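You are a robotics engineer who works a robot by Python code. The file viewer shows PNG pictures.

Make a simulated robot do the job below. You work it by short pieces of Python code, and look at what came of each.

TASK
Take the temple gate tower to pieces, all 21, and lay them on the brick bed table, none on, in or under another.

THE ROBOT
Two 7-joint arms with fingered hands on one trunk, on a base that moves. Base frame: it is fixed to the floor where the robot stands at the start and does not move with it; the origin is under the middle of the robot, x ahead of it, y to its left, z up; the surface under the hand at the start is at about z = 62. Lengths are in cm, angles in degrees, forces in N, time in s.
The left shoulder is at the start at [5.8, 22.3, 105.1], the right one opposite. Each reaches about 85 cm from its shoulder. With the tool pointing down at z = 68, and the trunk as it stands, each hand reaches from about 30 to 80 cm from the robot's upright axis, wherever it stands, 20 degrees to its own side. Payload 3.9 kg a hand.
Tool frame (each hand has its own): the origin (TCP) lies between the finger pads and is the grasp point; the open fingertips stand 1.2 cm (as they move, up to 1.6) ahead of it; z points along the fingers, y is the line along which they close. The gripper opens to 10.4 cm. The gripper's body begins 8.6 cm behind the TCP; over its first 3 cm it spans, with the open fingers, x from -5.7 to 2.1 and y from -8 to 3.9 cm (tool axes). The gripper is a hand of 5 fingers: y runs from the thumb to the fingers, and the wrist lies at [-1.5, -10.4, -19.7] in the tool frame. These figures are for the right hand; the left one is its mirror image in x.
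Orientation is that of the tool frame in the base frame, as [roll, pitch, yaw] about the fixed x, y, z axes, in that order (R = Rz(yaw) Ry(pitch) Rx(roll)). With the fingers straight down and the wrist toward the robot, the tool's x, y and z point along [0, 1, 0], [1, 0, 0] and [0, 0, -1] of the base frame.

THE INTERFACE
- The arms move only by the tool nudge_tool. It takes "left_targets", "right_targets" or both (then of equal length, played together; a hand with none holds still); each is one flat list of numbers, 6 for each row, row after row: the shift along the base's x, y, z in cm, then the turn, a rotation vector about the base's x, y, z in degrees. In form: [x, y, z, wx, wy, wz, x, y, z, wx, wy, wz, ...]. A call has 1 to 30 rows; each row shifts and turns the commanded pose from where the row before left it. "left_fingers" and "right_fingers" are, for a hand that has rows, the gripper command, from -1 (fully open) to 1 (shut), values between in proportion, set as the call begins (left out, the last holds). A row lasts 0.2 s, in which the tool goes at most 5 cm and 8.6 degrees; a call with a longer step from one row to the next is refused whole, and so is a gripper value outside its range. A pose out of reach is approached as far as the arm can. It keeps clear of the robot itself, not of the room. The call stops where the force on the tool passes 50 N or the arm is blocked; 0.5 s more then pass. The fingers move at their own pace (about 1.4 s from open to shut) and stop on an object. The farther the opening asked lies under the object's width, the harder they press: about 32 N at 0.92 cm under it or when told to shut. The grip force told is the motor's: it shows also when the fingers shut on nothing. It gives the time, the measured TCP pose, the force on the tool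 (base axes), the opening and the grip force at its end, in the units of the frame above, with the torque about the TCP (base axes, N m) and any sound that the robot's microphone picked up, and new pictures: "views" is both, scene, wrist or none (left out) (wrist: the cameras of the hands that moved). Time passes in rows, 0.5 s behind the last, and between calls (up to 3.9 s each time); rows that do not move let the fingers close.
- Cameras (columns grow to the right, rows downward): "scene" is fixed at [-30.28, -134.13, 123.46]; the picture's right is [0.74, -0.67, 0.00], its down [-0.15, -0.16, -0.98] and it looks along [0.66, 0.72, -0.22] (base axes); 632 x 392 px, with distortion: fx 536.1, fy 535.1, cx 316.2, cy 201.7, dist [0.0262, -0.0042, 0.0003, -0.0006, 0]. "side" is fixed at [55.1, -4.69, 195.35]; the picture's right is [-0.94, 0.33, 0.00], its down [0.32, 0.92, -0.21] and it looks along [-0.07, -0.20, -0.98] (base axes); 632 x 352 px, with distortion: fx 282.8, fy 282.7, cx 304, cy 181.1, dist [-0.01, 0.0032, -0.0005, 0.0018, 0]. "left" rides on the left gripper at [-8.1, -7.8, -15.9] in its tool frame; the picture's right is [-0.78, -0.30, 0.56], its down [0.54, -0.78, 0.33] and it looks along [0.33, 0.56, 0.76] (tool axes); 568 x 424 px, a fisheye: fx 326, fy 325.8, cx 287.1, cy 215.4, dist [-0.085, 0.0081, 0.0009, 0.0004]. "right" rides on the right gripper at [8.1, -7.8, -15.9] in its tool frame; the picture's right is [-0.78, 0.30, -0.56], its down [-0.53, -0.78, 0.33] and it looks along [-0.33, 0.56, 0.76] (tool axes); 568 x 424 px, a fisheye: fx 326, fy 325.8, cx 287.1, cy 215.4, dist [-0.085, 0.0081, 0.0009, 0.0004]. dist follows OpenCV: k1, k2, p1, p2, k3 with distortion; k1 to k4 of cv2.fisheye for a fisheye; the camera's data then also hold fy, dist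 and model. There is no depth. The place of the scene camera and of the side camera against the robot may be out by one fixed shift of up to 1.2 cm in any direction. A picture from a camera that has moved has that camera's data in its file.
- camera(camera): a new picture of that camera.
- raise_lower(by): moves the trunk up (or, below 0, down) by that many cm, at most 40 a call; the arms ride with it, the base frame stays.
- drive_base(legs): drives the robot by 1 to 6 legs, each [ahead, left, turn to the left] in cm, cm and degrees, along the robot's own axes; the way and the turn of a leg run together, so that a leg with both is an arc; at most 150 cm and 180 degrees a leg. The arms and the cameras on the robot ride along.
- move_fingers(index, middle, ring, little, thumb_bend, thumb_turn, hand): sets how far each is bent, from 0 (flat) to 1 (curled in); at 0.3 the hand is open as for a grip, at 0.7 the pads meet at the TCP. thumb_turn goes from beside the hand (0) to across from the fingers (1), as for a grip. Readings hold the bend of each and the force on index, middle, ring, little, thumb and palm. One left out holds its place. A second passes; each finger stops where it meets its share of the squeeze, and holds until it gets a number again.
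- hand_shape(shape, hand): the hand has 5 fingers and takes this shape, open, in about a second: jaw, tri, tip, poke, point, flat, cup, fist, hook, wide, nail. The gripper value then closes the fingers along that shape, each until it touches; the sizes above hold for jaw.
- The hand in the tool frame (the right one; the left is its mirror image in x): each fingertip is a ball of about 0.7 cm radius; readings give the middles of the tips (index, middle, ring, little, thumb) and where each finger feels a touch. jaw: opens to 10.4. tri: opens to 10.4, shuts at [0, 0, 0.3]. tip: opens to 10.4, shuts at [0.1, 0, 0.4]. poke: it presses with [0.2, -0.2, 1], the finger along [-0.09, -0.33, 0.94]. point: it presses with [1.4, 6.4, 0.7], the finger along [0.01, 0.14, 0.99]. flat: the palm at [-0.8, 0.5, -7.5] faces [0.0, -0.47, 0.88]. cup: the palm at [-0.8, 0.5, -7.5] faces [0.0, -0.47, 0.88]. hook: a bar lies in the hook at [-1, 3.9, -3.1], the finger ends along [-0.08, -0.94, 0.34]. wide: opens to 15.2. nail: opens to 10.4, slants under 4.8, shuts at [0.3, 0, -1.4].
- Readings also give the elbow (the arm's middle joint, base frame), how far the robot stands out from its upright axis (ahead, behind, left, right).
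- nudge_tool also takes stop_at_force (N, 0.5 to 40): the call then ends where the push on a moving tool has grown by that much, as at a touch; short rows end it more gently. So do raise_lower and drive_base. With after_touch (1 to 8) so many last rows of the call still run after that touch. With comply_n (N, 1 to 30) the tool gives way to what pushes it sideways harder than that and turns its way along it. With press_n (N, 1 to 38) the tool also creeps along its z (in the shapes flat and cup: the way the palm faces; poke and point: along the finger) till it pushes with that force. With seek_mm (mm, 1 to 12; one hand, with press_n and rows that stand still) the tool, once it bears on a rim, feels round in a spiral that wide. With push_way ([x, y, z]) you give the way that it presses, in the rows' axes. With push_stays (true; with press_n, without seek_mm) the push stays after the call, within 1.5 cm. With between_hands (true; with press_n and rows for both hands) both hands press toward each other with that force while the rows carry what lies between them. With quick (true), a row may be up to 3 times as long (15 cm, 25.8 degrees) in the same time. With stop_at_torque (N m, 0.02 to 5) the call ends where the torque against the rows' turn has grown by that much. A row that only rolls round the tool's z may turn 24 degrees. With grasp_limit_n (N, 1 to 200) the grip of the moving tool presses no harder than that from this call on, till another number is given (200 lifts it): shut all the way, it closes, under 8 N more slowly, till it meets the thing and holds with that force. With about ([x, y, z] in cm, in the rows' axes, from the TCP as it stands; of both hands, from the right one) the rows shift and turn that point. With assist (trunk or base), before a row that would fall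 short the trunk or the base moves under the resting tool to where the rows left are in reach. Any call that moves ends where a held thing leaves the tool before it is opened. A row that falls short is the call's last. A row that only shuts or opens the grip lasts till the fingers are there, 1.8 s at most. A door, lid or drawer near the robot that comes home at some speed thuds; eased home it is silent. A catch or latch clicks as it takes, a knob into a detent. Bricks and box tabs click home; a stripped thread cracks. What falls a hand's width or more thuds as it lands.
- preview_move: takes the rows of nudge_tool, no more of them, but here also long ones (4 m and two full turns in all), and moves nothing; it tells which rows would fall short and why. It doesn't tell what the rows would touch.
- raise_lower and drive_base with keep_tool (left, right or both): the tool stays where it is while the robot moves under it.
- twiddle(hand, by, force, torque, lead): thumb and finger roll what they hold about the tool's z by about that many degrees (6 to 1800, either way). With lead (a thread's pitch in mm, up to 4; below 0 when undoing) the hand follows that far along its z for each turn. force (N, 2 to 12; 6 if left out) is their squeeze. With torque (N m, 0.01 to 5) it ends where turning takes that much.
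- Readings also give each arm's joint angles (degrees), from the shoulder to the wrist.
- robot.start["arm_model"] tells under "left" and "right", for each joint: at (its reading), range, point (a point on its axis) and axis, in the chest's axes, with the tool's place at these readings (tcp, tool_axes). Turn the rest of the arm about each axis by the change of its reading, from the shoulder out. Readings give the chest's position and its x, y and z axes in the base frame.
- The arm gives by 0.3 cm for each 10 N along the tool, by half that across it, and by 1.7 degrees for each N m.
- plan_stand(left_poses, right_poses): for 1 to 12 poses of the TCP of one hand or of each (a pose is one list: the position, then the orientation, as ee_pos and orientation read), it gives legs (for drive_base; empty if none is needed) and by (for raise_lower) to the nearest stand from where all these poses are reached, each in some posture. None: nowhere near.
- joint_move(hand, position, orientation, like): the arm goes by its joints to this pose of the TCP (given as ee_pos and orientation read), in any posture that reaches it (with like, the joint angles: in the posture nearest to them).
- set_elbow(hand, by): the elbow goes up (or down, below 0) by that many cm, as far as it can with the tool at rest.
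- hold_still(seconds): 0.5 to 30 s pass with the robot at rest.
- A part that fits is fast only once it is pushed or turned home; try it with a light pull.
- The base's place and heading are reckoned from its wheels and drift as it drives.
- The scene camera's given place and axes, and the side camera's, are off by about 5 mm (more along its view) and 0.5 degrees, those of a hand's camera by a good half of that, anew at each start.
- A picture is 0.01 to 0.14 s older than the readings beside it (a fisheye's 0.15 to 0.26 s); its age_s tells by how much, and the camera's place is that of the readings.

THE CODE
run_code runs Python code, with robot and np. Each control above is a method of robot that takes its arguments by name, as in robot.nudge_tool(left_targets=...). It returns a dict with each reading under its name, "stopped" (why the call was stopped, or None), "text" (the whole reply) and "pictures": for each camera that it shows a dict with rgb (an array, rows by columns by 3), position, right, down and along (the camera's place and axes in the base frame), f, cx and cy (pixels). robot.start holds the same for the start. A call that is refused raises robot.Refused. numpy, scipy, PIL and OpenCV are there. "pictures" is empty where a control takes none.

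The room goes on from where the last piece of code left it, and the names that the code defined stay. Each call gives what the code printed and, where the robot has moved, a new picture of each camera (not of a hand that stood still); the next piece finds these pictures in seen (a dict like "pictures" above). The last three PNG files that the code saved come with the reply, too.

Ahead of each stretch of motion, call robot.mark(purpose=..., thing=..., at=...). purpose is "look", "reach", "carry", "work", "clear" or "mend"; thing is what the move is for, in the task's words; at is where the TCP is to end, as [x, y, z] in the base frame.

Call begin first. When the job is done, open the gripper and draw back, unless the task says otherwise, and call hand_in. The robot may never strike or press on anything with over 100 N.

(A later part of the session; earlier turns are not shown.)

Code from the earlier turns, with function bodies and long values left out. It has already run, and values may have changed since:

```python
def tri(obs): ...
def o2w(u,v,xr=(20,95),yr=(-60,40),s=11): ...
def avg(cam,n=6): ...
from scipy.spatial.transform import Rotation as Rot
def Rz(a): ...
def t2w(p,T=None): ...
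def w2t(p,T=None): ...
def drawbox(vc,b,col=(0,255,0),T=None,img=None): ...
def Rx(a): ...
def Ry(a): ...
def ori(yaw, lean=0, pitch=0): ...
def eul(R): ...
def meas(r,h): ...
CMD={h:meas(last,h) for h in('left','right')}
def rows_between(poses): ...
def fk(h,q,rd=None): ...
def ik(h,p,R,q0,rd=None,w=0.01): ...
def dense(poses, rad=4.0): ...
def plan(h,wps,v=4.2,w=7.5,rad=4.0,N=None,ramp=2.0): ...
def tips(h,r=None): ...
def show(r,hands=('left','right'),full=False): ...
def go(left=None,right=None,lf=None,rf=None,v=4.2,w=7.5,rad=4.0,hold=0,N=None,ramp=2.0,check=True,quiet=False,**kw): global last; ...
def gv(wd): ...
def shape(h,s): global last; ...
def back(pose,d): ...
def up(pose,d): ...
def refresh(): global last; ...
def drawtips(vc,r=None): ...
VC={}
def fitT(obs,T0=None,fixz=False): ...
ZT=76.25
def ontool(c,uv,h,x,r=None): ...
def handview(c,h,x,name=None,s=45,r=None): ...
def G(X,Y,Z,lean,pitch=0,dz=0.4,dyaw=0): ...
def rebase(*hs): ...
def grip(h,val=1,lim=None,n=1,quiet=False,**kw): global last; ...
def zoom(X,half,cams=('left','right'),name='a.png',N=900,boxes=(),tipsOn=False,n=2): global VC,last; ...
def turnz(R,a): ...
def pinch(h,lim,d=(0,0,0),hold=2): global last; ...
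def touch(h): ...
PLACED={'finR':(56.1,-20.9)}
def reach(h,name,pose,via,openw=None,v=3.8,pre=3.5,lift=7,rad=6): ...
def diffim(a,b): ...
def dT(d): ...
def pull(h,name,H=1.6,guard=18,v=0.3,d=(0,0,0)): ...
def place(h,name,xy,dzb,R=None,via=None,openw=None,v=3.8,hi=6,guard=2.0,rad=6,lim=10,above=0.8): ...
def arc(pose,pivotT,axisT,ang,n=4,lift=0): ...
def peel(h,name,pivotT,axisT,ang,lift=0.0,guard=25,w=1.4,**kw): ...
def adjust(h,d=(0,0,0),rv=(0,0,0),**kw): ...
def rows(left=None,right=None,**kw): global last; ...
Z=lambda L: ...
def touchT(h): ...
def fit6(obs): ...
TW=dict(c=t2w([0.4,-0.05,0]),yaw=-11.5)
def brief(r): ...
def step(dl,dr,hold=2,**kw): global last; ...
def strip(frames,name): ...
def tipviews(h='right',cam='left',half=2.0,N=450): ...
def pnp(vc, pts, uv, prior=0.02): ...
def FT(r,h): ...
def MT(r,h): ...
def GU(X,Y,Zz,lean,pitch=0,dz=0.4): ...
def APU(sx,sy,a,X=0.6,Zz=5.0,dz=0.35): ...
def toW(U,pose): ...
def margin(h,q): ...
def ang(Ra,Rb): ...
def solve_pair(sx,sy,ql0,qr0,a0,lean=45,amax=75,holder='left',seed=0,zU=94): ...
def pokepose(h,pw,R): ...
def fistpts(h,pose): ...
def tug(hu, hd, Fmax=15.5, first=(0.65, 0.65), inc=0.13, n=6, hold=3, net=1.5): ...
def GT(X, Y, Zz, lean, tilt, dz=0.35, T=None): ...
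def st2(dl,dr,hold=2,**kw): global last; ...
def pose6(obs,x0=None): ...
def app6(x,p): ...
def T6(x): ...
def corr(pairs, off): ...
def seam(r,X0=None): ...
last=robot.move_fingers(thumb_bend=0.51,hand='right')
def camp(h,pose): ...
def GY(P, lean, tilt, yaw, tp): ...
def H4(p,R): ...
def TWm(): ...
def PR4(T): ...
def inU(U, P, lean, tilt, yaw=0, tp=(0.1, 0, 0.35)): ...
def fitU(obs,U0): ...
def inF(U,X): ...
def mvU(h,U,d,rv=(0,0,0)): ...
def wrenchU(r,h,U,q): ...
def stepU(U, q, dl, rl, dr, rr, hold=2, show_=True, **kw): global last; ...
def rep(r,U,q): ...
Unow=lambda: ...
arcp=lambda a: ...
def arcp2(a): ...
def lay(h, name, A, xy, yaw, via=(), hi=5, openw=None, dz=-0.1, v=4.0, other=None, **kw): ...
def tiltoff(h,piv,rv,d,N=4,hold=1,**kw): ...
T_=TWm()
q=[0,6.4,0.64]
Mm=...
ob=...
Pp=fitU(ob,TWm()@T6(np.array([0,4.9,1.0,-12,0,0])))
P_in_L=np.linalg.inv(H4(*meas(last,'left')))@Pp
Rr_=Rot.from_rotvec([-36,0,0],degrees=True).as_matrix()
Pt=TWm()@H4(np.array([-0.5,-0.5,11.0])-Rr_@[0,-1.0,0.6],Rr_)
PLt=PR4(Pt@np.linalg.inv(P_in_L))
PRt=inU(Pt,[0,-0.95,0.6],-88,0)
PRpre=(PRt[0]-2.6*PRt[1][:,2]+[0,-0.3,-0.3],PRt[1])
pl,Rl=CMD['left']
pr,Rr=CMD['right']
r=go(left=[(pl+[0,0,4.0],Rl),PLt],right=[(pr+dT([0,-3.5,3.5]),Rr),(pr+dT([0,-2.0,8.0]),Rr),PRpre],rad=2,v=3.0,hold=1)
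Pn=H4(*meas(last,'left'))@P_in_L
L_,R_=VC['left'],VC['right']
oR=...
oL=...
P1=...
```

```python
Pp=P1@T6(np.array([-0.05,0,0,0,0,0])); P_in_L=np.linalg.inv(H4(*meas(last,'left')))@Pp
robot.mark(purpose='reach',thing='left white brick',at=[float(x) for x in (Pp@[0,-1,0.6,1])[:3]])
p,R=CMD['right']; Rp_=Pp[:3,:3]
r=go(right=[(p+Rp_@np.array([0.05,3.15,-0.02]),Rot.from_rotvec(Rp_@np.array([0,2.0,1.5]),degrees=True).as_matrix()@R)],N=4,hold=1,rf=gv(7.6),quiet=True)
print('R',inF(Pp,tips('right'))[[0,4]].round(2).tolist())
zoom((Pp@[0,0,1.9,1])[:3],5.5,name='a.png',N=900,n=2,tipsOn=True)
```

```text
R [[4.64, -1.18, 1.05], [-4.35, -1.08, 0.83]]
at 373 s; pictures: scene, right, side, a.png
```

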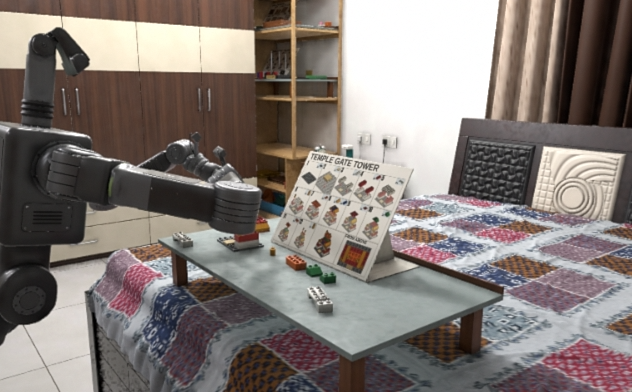

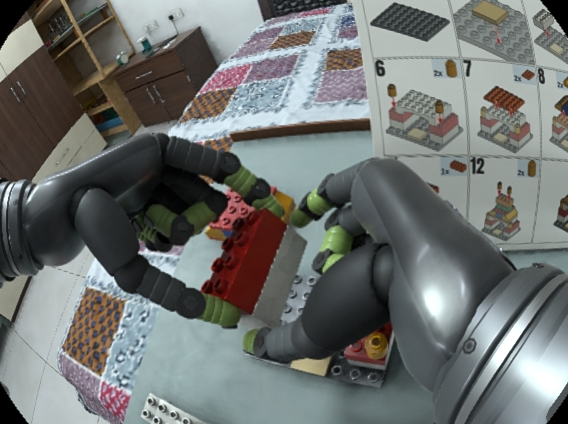

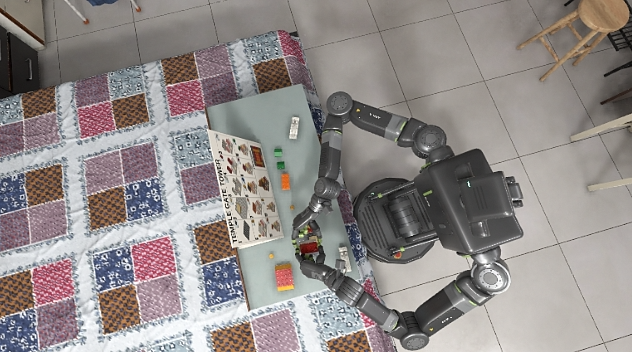

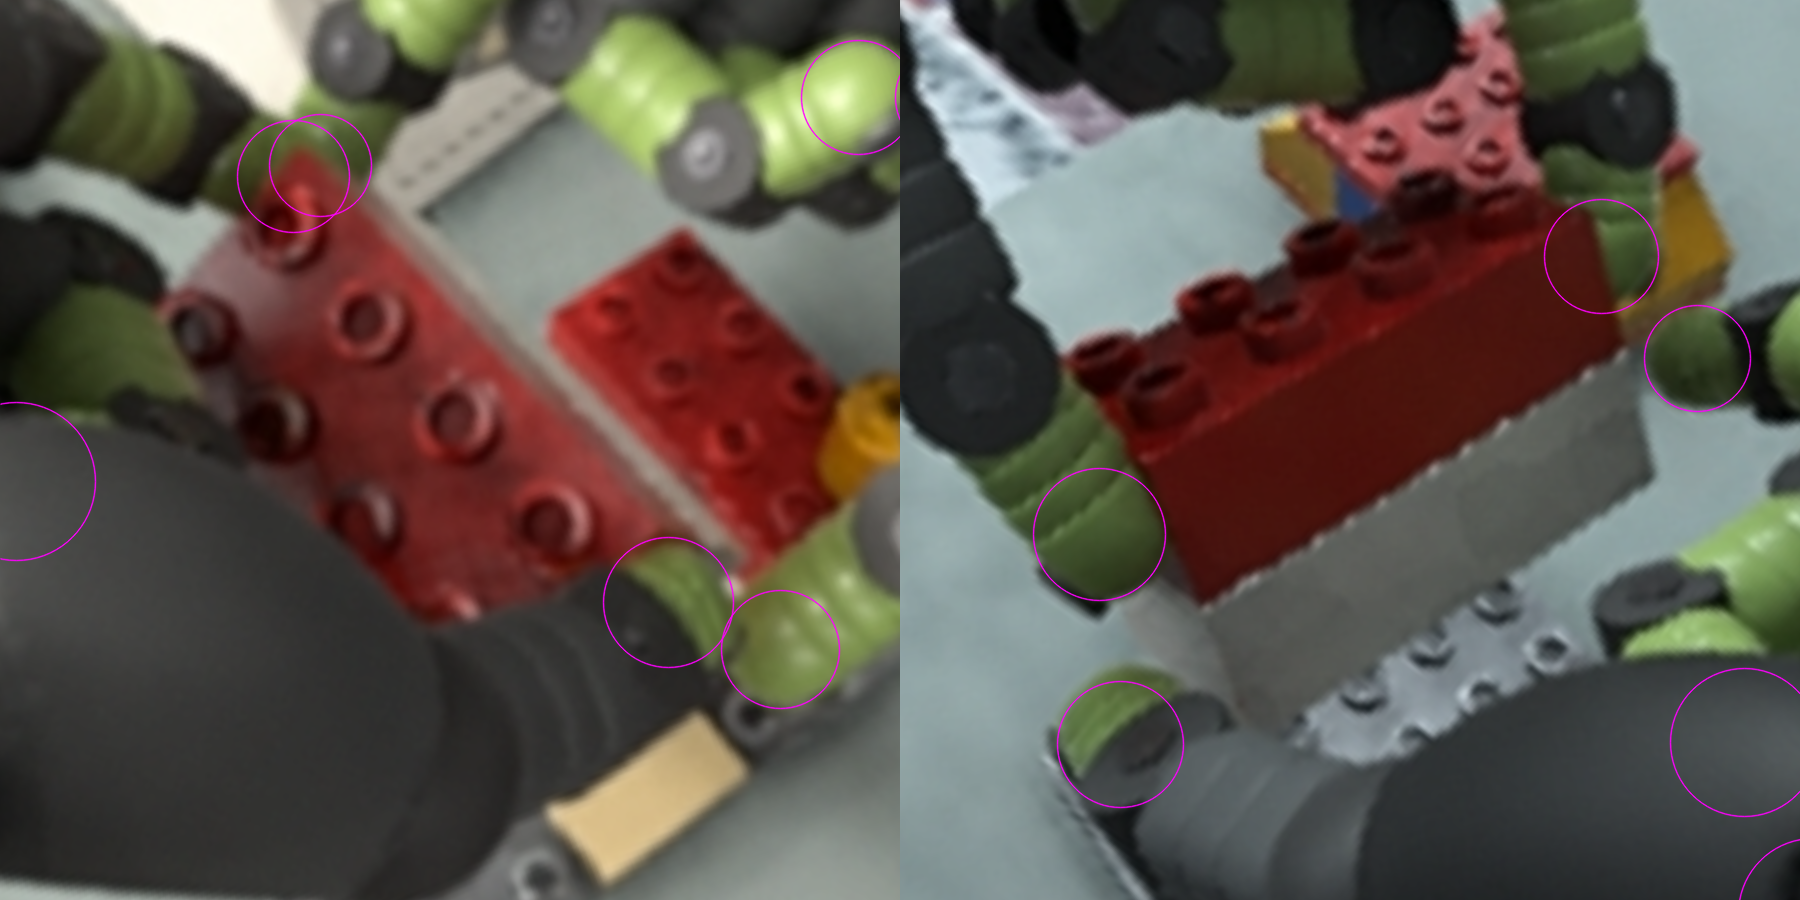

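```python
robot.mark(purpose='work',thing='left red and white bricks',at=[float(x) for x in CMD['right'][0]])
Pnow=lambda: H4(*meas(last,'left'))@P_in_L
q=[0,1.6,1.92]
r=stepU(Pp,q,(0,0,0),(0,0,0),(-0.1,0.05,-0.05),(0,0,0),hold=5,right_fingers=1.0,grasp_limit_n=200); W=rep(r,Pnow(),q)
def split(Pfun,q,first=0.55,inc=0.16,n=6,Fmax=16.5):
    Fm=0
    for k in range(n):
        P_=Pfun(); W=None if k==0 else W
        d=first if k==0 else inc
        c=np.zeros(3) if W is None else np.clip(-0.015*(W[0]-W[2])/2,-0.06,0.06)*[1,1,0]
        r=stepU(P_,q,np.array([0,0,d])+c,(0,0,0),np.array([0,0,-d])-c,(0,0,0),hold=1); W=rep(r,Pfun(),q)
        F=(W[0][2]-W[2][2])/2; Fm=max(F,Fm)
        if r['stopped'] or F<Fm-5 or F>Fmax: break
    return W
W=split(Pnow,q,n=4)
zoom((Pnow()@[0,0,1.9,1])[:3],5.5,name='a.png',N=900,n=2)
```

```text
t 375.0   | L [0.1 0.1 0.1] [ 2.  8. -8.] [29.6, 0.0, 0.0, 0.1, 29.2] | R [-0.1 -0.  -0.1] [ 0. -5.  4.] 29.9 30.4 w 5.0
     Ltips [[3.55, -1.23, 3.1], [-3.59, -0.88, 3.13]] Rtips [[3.43, -1.21, 0.99], [-3.63, -1.32, 0.73]]
t 375.6   | L [-1.3  1.4  7.8] [-23.   2.  -4.] [30.1, 0.0, 0.0, 0.1, 28.3] | R [ 1.1 -1.1 -6.4] [14. -2.  4.] 28.9 30.5 w 5.01
     Ltips [[3.55, -1.23, 3.1], [-3.49, -0.8, 3.06]] Rtips [[3.53, -0.98, 0.71], [-3.61, -1.01, 0.74]]
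t 376.4   | L [-2.   1.   8.7] [-27.  -2.  -5.] [30.0, 0.0, 0.1, 0.1, 28.4] | R [ 2.  -0.6 -9.1] [24. -3.  6.] 28.9 30.6 w 5.05
     Ltips [[3.52, -1.18, 3.07], [-3.49, -0.8, 3.06]] Rtips [[3.47, -1.0, 0.67], [-3.7, -1.02, 0.67]]
t 377.0   | L [-2.5  1.3 11.3] [-33.  -5. -10.] [30.1, 0.0, 0.1, 0.0, 27.7] | R [  2.1  -1.7 -11.4] [26.  4.  8.] 28.6 31.1 w 5.05
     Ltips [[3.52, -1.18, 3.07], [-3.49, -0.8, 3.06]] Rtips [[3.58, -0.93, 0.81], [-3.61, -0.97, 0.73]]
t 378.5 pop  | L [-0.6  0.  -0.2] [ 1.  2. -2.] [29.2, 0.0, 0.0, 0.1, 29.3] | R [-0.6 -0.4 -0.6] [-1.  2. -4.] 29.2 29.3 w 4.91
     Ltips [[3.46, -1.25, 3.1], [-3.49, -0.8, 3.06]] Rtips [[3.66, -1.09, -1.21], [-3.53, -1.13, -1.53]]
at 379 s; pictures: scene, right, left, side, a.png
```

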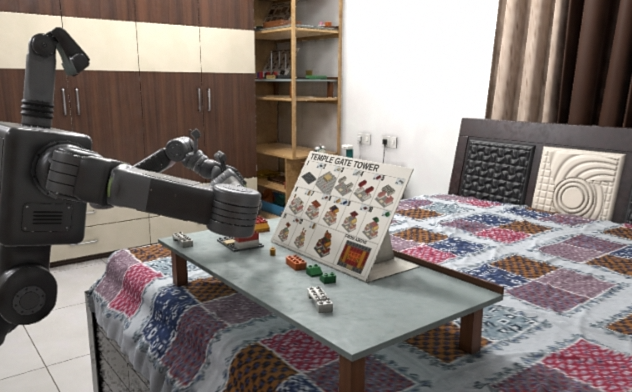

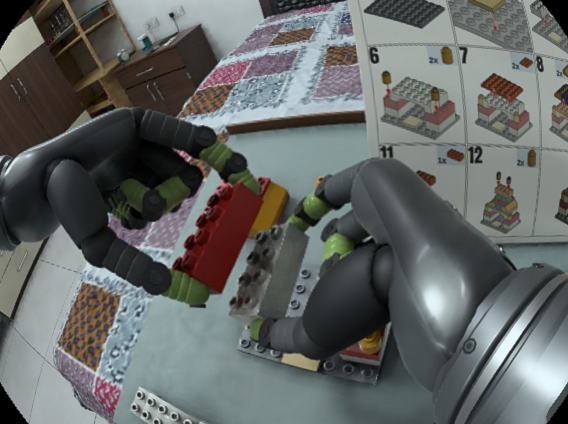

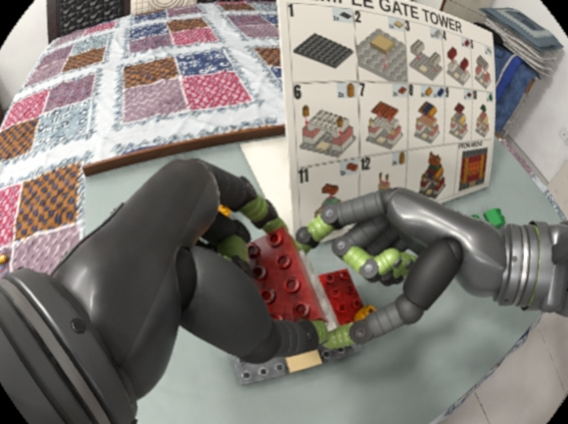

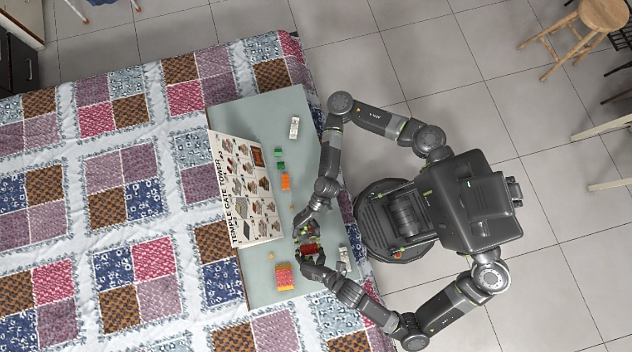

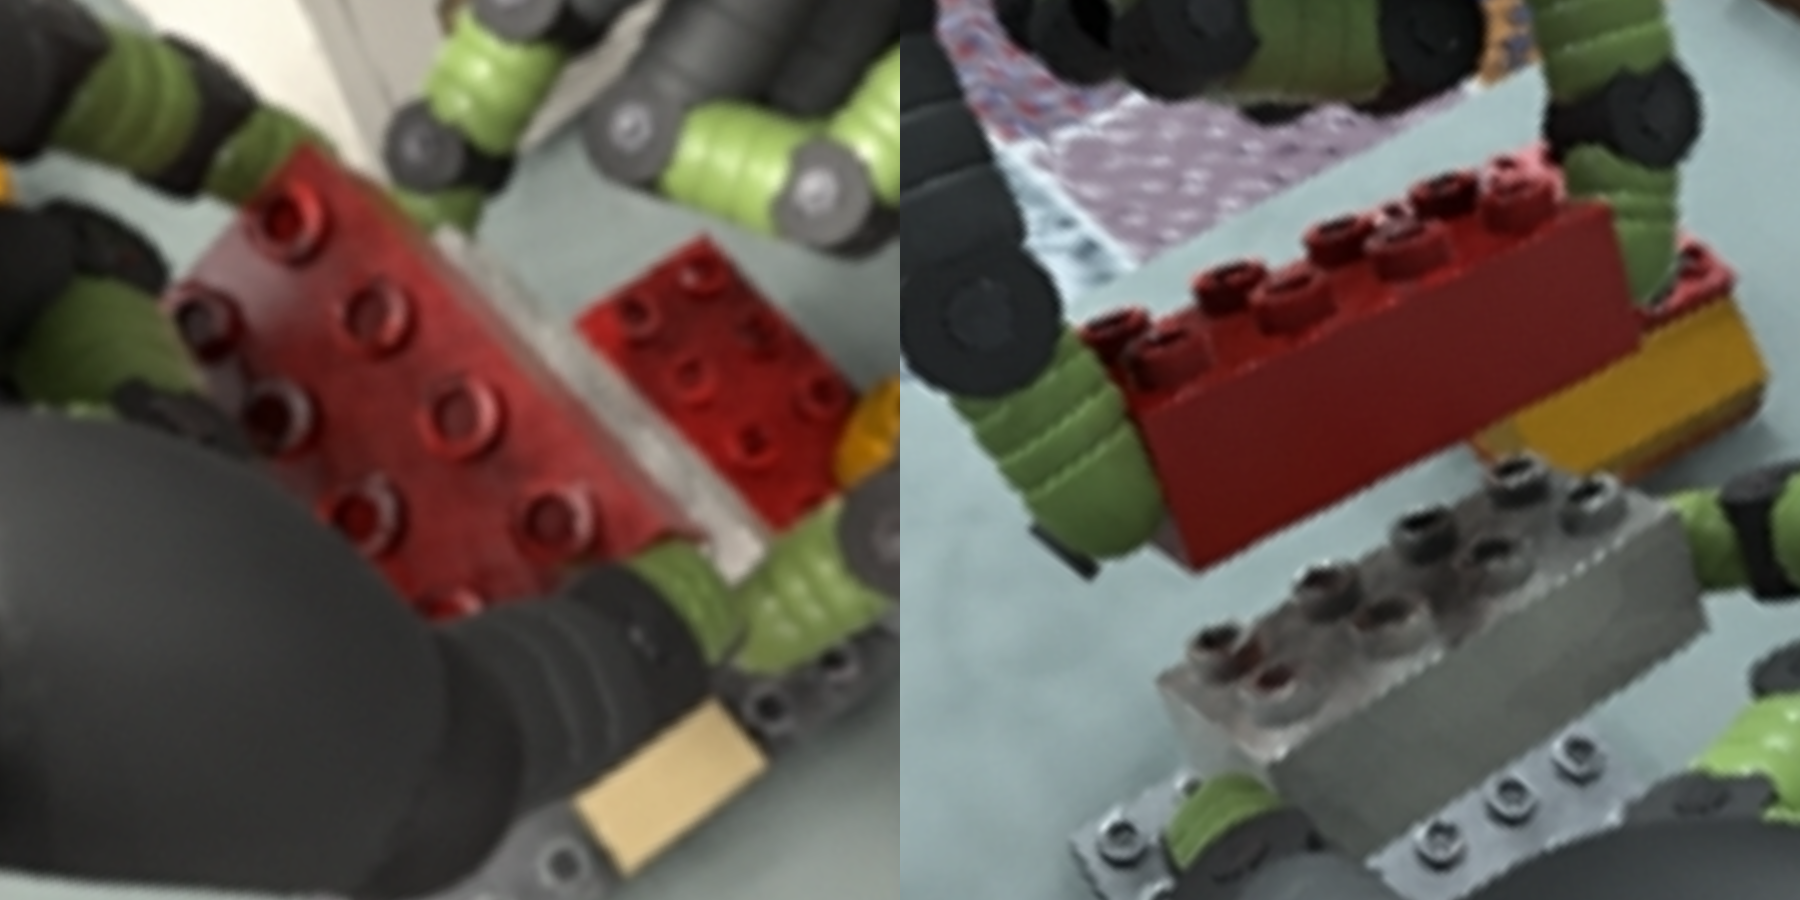

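```python
L_,R_=VC['left'],VC['right']
ob=[(R_,[-3.2,-1.6,1.92],(240,412)),(R_,[3.2,-1.6,1.92],(708,203)),(R_,[-3.2,-1.6,0],(298,574)),(R_,[3.2,-1.6,0],(743,343)),(R_,[-2.4,-0.8,2.35],(262,343)),(R_,[-2.4,0.8,2.35],(212,322)),(R_,[2.4,0.8,2.35],(543,185)),
(L_,[2.4,-0.8,2.35],(287,217)),(L_,[0.8,-0.8,2.35],(369,312)),(L_,[-0.8,-0.8,2.35],(457,413)),(L_,[-2.4,-0.8,2.35],(548,519)),(L_,[2.4,0.8,2.35],(196,318)),(L_,[0.8,0.8,2.35],(273,415)),(L_,[-0.8,0.8,2.35],(358,518))]
A=fitU(ob,Pnow()@T6(np.array([0,0,1.92,0,0,0]))); print(inF(A,tips('left'))[[0,4]].round(2))
ob=[(R_,[-3.2,-1.6,1.92],(372,764)),(R_,[3.2,-1.6,1.92],(778,513)),(R_,[3.2,-1.6,0],(808,628)),(R_,[-3.2,1.6,1.92],(257,680)),(R_,[-2.4,0.8,2.35],(315,640)),(R_,[-0.8,0.8,2.35],(423,580)),(R_,[0.8,0.8,2.35],(522,522)),(R_,[2.4,0.8,2.35],(615,468)),(R_,[-2.4,-0.8,2.35],(373,678)),(R_,[-0.8,-0.8,2.35],(490,610)),(R_,[0.8,-0.8,2.35],(595,548)),(R_,[2.4,-0.8,2.35],(692,490)),(L_,[-3.2,-1.6,0],(773,548)),(L_,[3.2,-1.6,0],(458,230)),(L_,[-3.2,-1.6,1.92],(735,585))]
B=fitU(ob,Pnow()@T6(np.array([0,0,-2,0,0,0]))); print(inF(B,tips('right'))[[0,4]].round(2))
for nm,M in(('A',A),('B',B)): print(nm,np.degrees(Rot.from_matrix(Rz(-TW['yaw'])@M[:3,:3]).as_rotvec()).round(1))
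def flatpose(h,A,xy,yaw,roll=0,edge=1.6):
    # hand pose that puts the held part A on the table at xy; roll (deg, about its x) leaves it standing on one long edge
    Rr=Rot.from_rotvec([roll,0,0],degrees=True).as_matrix(); e=np.array([0,edge if roll<0 else -edge,0.])
    T=H4(np.array([xy[0],xy[1],ZT]),Rz(yaw))@H4(e-Rr@e,Rr)
    return PR4(T@np.linalg.inv(np.linalg.inv(H4(*meas(last,h)))@A))
PLf=flatpose('left',A,(57.5,10.0),-8)
for rl in(-30,-40,-50):
    P_=flatpose('right',B,(44.0,-43.5),-22,rl); print(rl,P_[0],np.degrees(np.arccos(-P_[1][2,2])).round(),ik('right',*P_,[110,101,-104,90,-63,49,-160])[0].round())
print(PLf[0],np.degrees(np.arccos(-PLf[1][2,2])))
```

```text
d [ 0.11 -0.25  0.08 -4.66 -0.19 -0.55] rms 7.2
[[ 3.36 -1.05  1.01]
 [-3.59 -0.66  1.03]]
  d [ 0.59  0.13 -0.35 -2.12 -4.25 -2.74] rms 7.9
[[ 3.2  -1.1   0.87]
 [-3.98 -1.48  1.07]]
A [-33.7   1.3   1.9]
B [-31.1  -3.2   0.8]
-30 [ 43.41 -44.08  78.65] 54.0 [ 140.  111. -145.  101.  -56.   32. -172.]
-40 [ 43.58 -43.66  79.02] 44.0 [ 105.  102. -117.  106.  -63.   22. -161.]
-50 [ 43.77 -43.19  79.31] 34.0 [ 105.  101. -112.  111.  -92.   29. -136.]
[57.45  9.34 77.58] 11.378051461033976
at 379 s; pictures: none, as the robot has not moved
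```

```python
B=B@T6(np.array([-0.35,-0.15,0.05,0,0,0]))
def rollpath(h,B,xy,yaw,r0,r1,edge=1.6,n=4):
    # keep the hand's orientation of roll r0 while the pinch point follows the part as it rolls to r1
    P0=flatpose(h,B,xy,yaw,r0,edge); t_=np.mean(np.array(last[h+'_fingertips'])[[0,4]],0); out=[]
    for rl in np.linspace(r0,r1,n):
        P_=flatpose(h,B,xy,yaw,rl,edge); out.append((P_[0]+P_[1]@t_-P0[1]@t_,P0[1]))
    return out
Rp_=rollpath('right',B,(44.0,-43.5),-25,-52,-6)
print([ (p[0]+p[1]@[0,0,0.35]).round(2) for p in Rp_])
offR=np.array([0,-0.3,-0.2]); Rp_=[(p+offR,R) for p,R in Rp_]
robot.mark(purpose='carry',thing='left red and white bricks',at=[float(x) for x in Rp_[-1][0]])
pl,Rl=CMD['left']; pr,Rr=CMD['right']
r=go(left=[(pl+[0,4,1],Rl),up(PLf,6),up(PLf,0.8)],right=[(pr+[0,-6,0.5],Rr),(np.array([48.0,-30,ZT+11]),ori(-20,-42,0)),up(Rp_[0],5),up(Rp_[0],0.8)],rad=4,v=4.0,ramp=2.5,lf=1.0,rf=1.0,grasp_limit_n=12)
e=meas(r,'left')[0]-CMD['left'][0]
r=go(left=[up(PLf,-0.25)],right=Rp_,rad=0.4,v=1.0,hold=1,lf=1.0,rf=1.0,grasp_limit_n=8)
show(last,full=True)
zoom(meas(last,'right')[0],5,cams=('right',),name='a.png',N=600,n=2)
zoom(meas(last,'left')[0],5,cams=('left',),name='b.png',N=600,n=2)
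```

```text
[array([ 44.24, -43.01,  78.91]), array([ 43.95, -43.63,  78.56]), array([ 43.71, -44.15,  78.04]), array([ 43.54, -44.52,  77.39])]
L p [57.54  9.33 78.18] T [-0.73 14.56  1.93] err [ 0.09 -0.01 -0.2 ] [ 0.2 -0.1  0.2] F [-0.1, 0.1, -0.8] M [0.02, -0.02, -0.03] w 5.67 g 12.1 ff [11.4, 0.0, 0.1, 0.0, 11.4, 0.0]
R p [ 44.28 -43.16  80.39] T [ -4.77 -39.43   4.14] err [0.1  0.32 0.58] [ 0.5 -1.1  1.7] F [0.3, -0.2, 0.1] M [0.01, 0.0, 0.0] w 5.6 g 12.0 ff [12.5, 0.0, 0.0, 0.1, 12.5, 0.1]
L p [57.54  9.53 77.78] T [-0.77 14.76  1.53] err [0.09 0.19 0.45] [ 0.  -0.4  0.5] F [0.7, 2.9, 6.9] M [-0.02, 0.0, -0.01] w 5.85 g 7.5 ff [7.6, 0.1, 0.0, 0.1, 7.6, 0.1]
R p [ 43.37 -44.82  78.34] T [ -5.38 -41.22   2.09] err [-0.1   0.17  0.85] [ 0.6 -1.2  1.6] F [-0.4, 1.4, 0.6] M [0.01, 0.01, 0.02] w 5.14 g 7.8 ff [7.0, 0.1, 0.1, 0.0, 7.5, 0.0]
L p [57.54  9.53 77.78] T [-0.77 14.76  1.53] err [0.09 0.19 0.45] [ 0.  -0.4  0.5] F [0.7, 2.9, 6.9] M [-0.02, 0.0, -0.01] w 5.85 g 7.5 ff [7.6, 0.1, 0.0, 0.1, 7.6, 0.1]
   tipsT [[2.57, 14.71, 1.11], [-1.15, 16.77, 7.1], [-1.26, 18.5, 7.48], [-1.38, 19.76, 7.79], [-4.92, 14.64, 1.23]] q [65.5, 35.1, -58.5, 100.6, 44.6, -70.1, 49.6]
R p [ 43.37 -44.82  78.34] T [ -5.38 -41.22   2.09] err [-0.1   0.17  0.85] [ 0.6 -1.2  1.6] F [-0.4, 1.4, 0.6] M [0.01, 0.01, 0.02] w 5.14 g 7.8 ff [7.0, 0.1, 0.1, 0.0, 7.5, 0.0]
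   tipsT [[-2.34, -41.75, 1.55], [-6.39, -45.01, 6.55], [-6.95, -46.62, 6.31], [-7.52, -47.92, 6.13], [-8.85, -40.19, 1.94]] q [81.8, 100.8, -94.7, 111.1, -92.5, 22.7, -134.4]
at 384 s; pictures: scene, right, left, side, a.png, b.png
```

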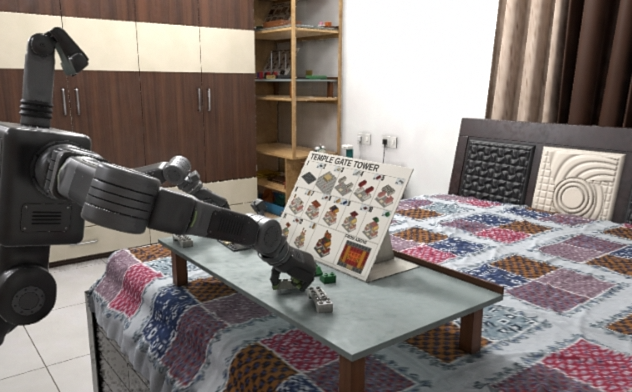

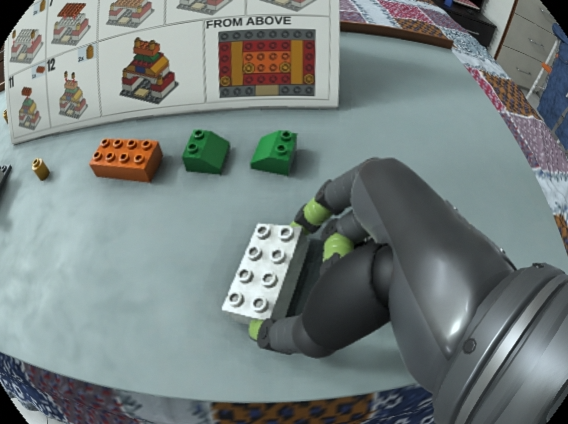

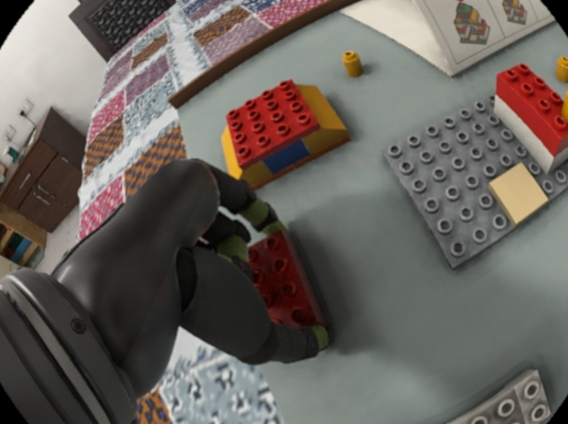

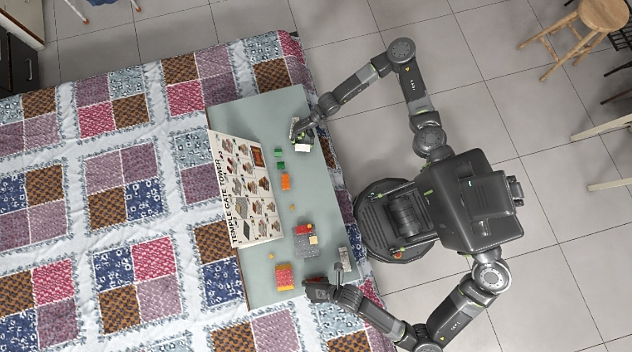

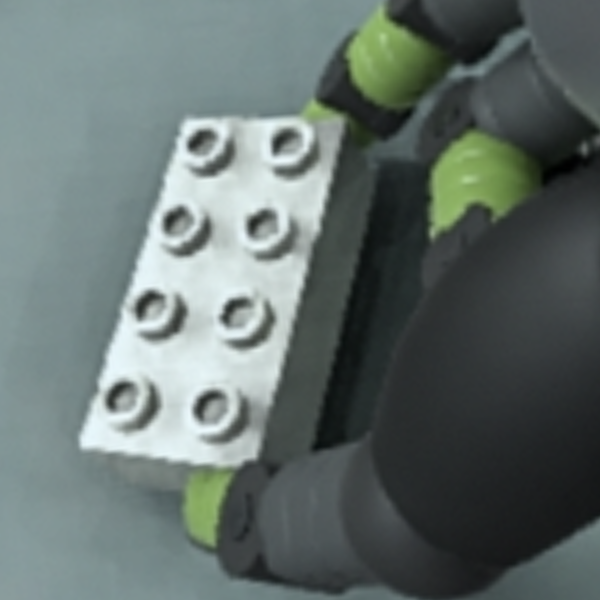

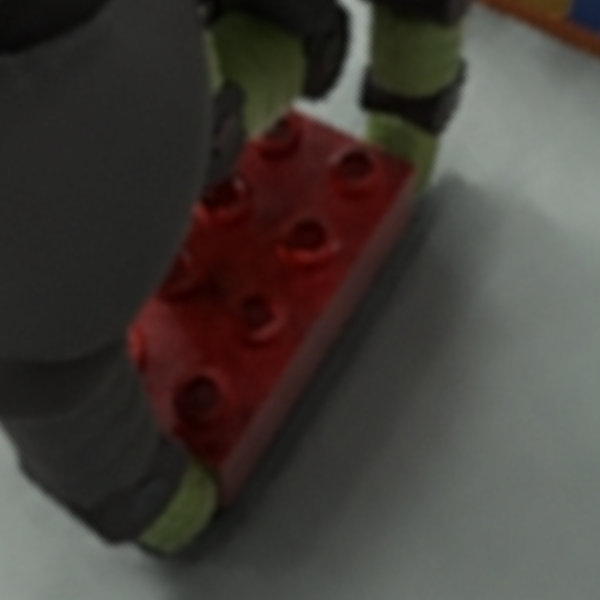

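```python
r=step((0,0,0.35),(0,-0.1,-0.55),hold=1); print(r['right_wrist_force'],r['left_wrist_force'])
robot.mark(purpose='clear',thing='left red and white bricks',at=[float(x) for x in CMD['right'][0]+[0,0,6]])
r=step((0,0,0.1),(0,0,0.0),hold=2,left_fingers=gv(7.8),right_fingers=gv(7.8))
PLACED['left red']=(57.5,10); PLACED['left white']=(44,-43.5)
PLh=GY([-2.9,0.5,2.2],35,0,-35,[0,0,0.35])
PRl=GY([-2.4,-5.6,6.0],-12,0,5,[0,0,0.35])
print(np.linalg.norm(camp('left',PLh)-camp('right',PRl)),ik('left',*PLh,last['left_joint angles'])[0].round(),ik('right',*PRl,[80,56,-83,117,-137,36,-72])[0].round())
pl,Rl=CMD['left']; pr,Rr=CMD['right']
robot.mark(purpose='reach',thing='tile and right lamp',at=[float(x) for x in PRl[0]])
r=go(left=[(pl+[0,0,5],Rl),up(PLh,4.5)],right=[(pr+[0,0,6],Rr),(np.array([49.0,-25,ZT+13]),ori(-15,-25,0)),up(PRl,6)],rad=4,v=4.0,ramp=2.5)
shape('right','tri')
show(last,full=True)
zoom(t2w([-2,-2.5,3]),7,name='a.png',N=900,n=2,tipsOn=True,boxes=['rR','tile','lampR'])
```

```text
t 384.7  FL None FR None MR [0.02, -0.04, -0.02] ffR 7.8 8.1 Ri [ -2.34 -41.89   0.94] Rt [ -8.85 -40.3    1.39] zR 1.49 Lt [-4.94 14.59  1.21] Li [ 2.55 14.66  1.07] 
[0.0, 0.3, 1.5] [0.6, 1.5, 3.0]
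t 385.8  FL [0.23, 0.02, 0.35] FR [-0.03, 0.06, 0.62] MR [-0.01, 0.0, 0.02] ffR 0.0 0.0 Ri [ -0.45 -42.43   0.88] Rt [ -9.99 -39.92   1.42] zR 1.45 Lt [-5.58 14.58  1.14] Li [ 3.77 14.57  1.06] 
9.966271797867623 [ 62.  17. -47.  79.  79. -69.   7.] [  96.   43.  -93.  116. -130.   70.  -90.]
L p [53.14 -3.74 83.1 ] T [-2.82  0.93  6.85] err [ 0.01  0.27 -0.14] [0.1 0.1 0.5] F [0.0, 1.0, 0.5] M [0.0, 0.02, 0.01] w 8.01 g 0.1 ff [0.0, 0.1, 0.0, 0.1, 0.0, 0.0]
R p [52.52 -9.71 89.24] T [-2.4  -5.06 12.99] err [0.1  0.61 0.65] [ 0.8 -0.2  1.9] F [0.1, 0.7, 0.1] M [-0.01, -0.03, 0.02] w 7.89 g 0.2 ff [0.0, 0.0, 0.0, 0.1, 0.0, 0.0]
right tri [[0.87, 5.78, 0.28], [-0.85, 5.33, 0.38], [-2.53, -0.74, -5.48], [-3.65, -0.76, -6.24], [-0.01, -6.08, 0.21]] [0.3, 0.34, 0.95, 0.96, 0.34, 0.97] 9.5
L p [53.15 -3.74 83.1 ] T [-2.81  0.93  6.85] err [ 0.02  0.27 -0.14] [0.1 0.1 0.5] F [-0.2, -0.2, 0.3] M [-0.02, -0.01, 0.01] w 8.01 g 0.0 ff [0.1, 0.1, 0.1, 0.0, 0.1, 0.0]
   tipsT [[0.8, -1.88, 6.51], [-1.2, 3.91, 10.14], [-0.39, 5.62, 9.98], [0.22, 6.82, 9.86], [-6.77, 3.5, 6.58]] q [68.5, 20.7, -52.1, 83.0, 84.0, -67.8, 13.4]
R p [52.52 -9.72 89.24] T [-2.4  -5.07 12.99] err [0.1  0.6  0.65] [ 0.8 -0.2  1.9] F [-0.2, 0.7, 0.4] M [0.04, 0.01, 0.0] w 9.5 g 0.0 ff [0.0, 0.0, 0.0, 0.0, 0.0, 0.0]
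   tipsT [[3.23, -3.47, 12.93], [2.98, -5.17, 12.45], [-2.71, -8.81, 17.77], [-2.58, -10.07, 18.26], [-8.44, -5.76, 12.76]] q [100.7, 43.3, -85.1, 116.6, -121.2, 75.6, -96.3]
at 393 s; pictures: scene, right, left, side, a.png
```

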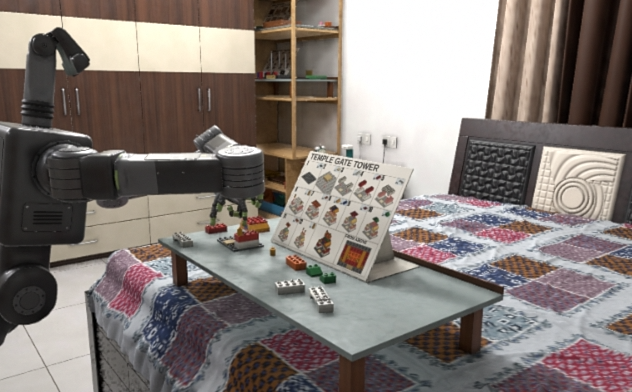

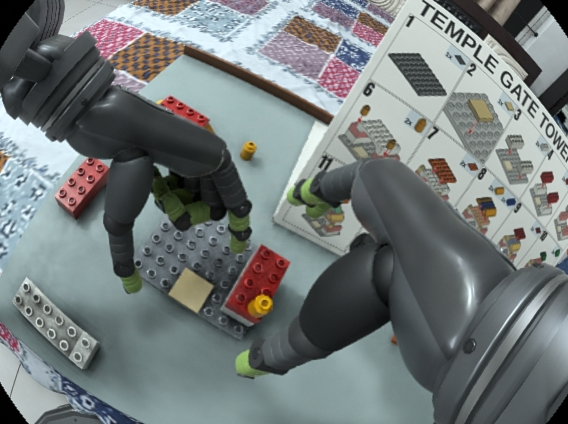

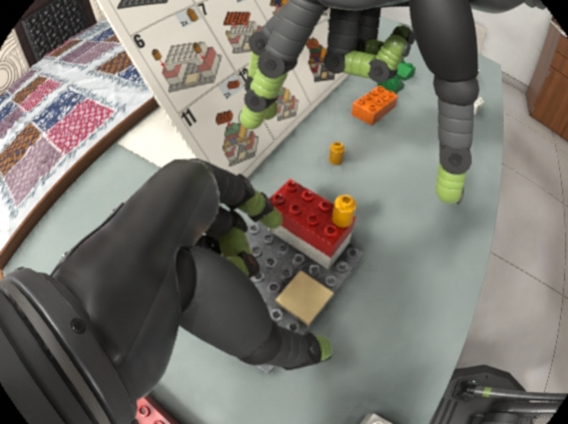

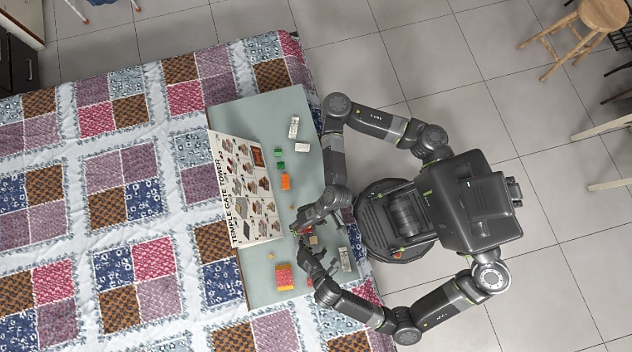

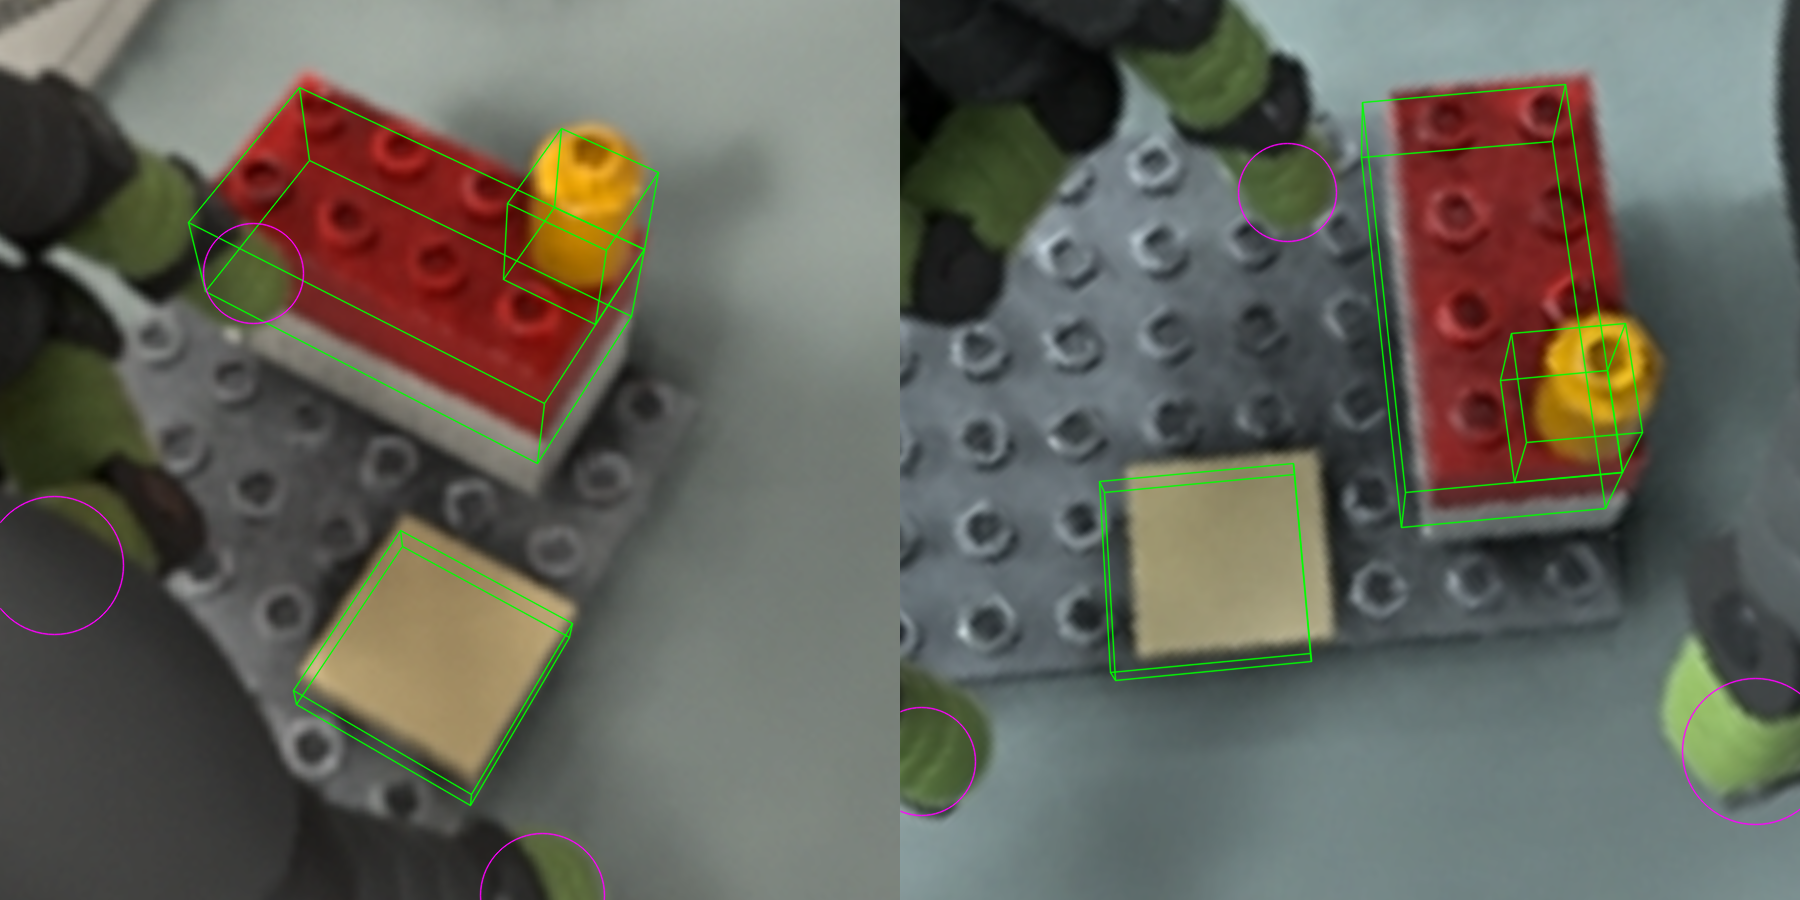

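```python
TW['c']=TW['c']+dT([0.12,-0.3,0])
def tipmid(h,tri_=False):
    t_=tips(h); return ((t_[0]+t_[1])/2+t_[4])/2 if tri_ else (t_[0]+t_[4])/2
dl=t2w([-2.9,0.55,2.75])-tipmid('left'); dr=t2w([-2.4,-5.7,7.3])-tipmid('right',True)
pl,Rl=CMD['left']; pr,Rr=CMD['right']
r=go(left=[(pl+dl,Rl)],right=[(pr+dr,Rr)],N=6,hold=1,lf=1.0,rf=gv(3.4),grasp_limit_n=20)
show(last,full=True)
zoom(t2w([-2.4,-3,4]),6,name='a.png',N=900,n=2,tipsOn=True,boxes=['tile','lampR'])
```

```text
L p [53.33 -4.25 79.24] T [-2.66  0.76  2.99] err [ 0.09  0.34 -0.2 ] [0.1 0.1 0.5] F [1.0, -0.1, -0.7] M [-0.01, -0.01, 0.03] w 4.22 g 0.0 ff [0.1, 0.0, 0.0, 0.0, 0.0, 0.1]
R p [ 52.53 -11.1   83.87] T [-2.27 -6.12  7.62] err [-0.11  0.23  0.7 ] [ 0.4 -0.4  1.9] F [0.7, 0.8, 0.4] M [0.0, 0.0, -0.01] w 3.13 g 0.0 ff [0.1, 0.0, 0.0, 0.0, 0.0, 0.1]
L p [53.33 -4.25 79.24] T [-2.66  0.76  2.99] err [ 0.09  0.34 -0.2 ] [0.1 0.1 0.5] F [1.0, -0.1, -0.7] M [-0.01, -0.01, 0.03] w 4.22 g 0.0 ff [0.1, 0.0, 0.0, 0.0, 0.0, 0.1]
   tipsT [[-0.45, -0.94, 2.68], [-1.05, 3.73, 6.28], [-0.25, 5.44, 6.12], [0.36, 6.65, 6.0], [-5.22, 2.24, 2.74]] q [65.4, 19.6, -53.0, 80.4, 82.8, -65.1, 9.8]
R p [ 52.53 -11.1   83.87] T [-2.27 -6.12  7.62] err [-0.11  0.23  0.7 ] [ 0.4 -0.4  1.9] F [0.7, 0.8, 0.4] M [0.0, 0.0, -0.01] w 3.13 g 0.0 ff [0.1, 0.0, 0.0, 0.0, 0.0, 0.1]
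   tipsT [[-0.08, -4.91, 7.43], [0.04, -6.66, 7.01], [-2.6, -9.86, 12.49], [-2.57, -11.03, 12.83], [-4.54, -6.37, 7.37]] q [94.6, 45.4, -88.1, 117.2, -128.8, 71.0, -95.1]
at 398 s; pictures: scene, right, left, side, a.png
```

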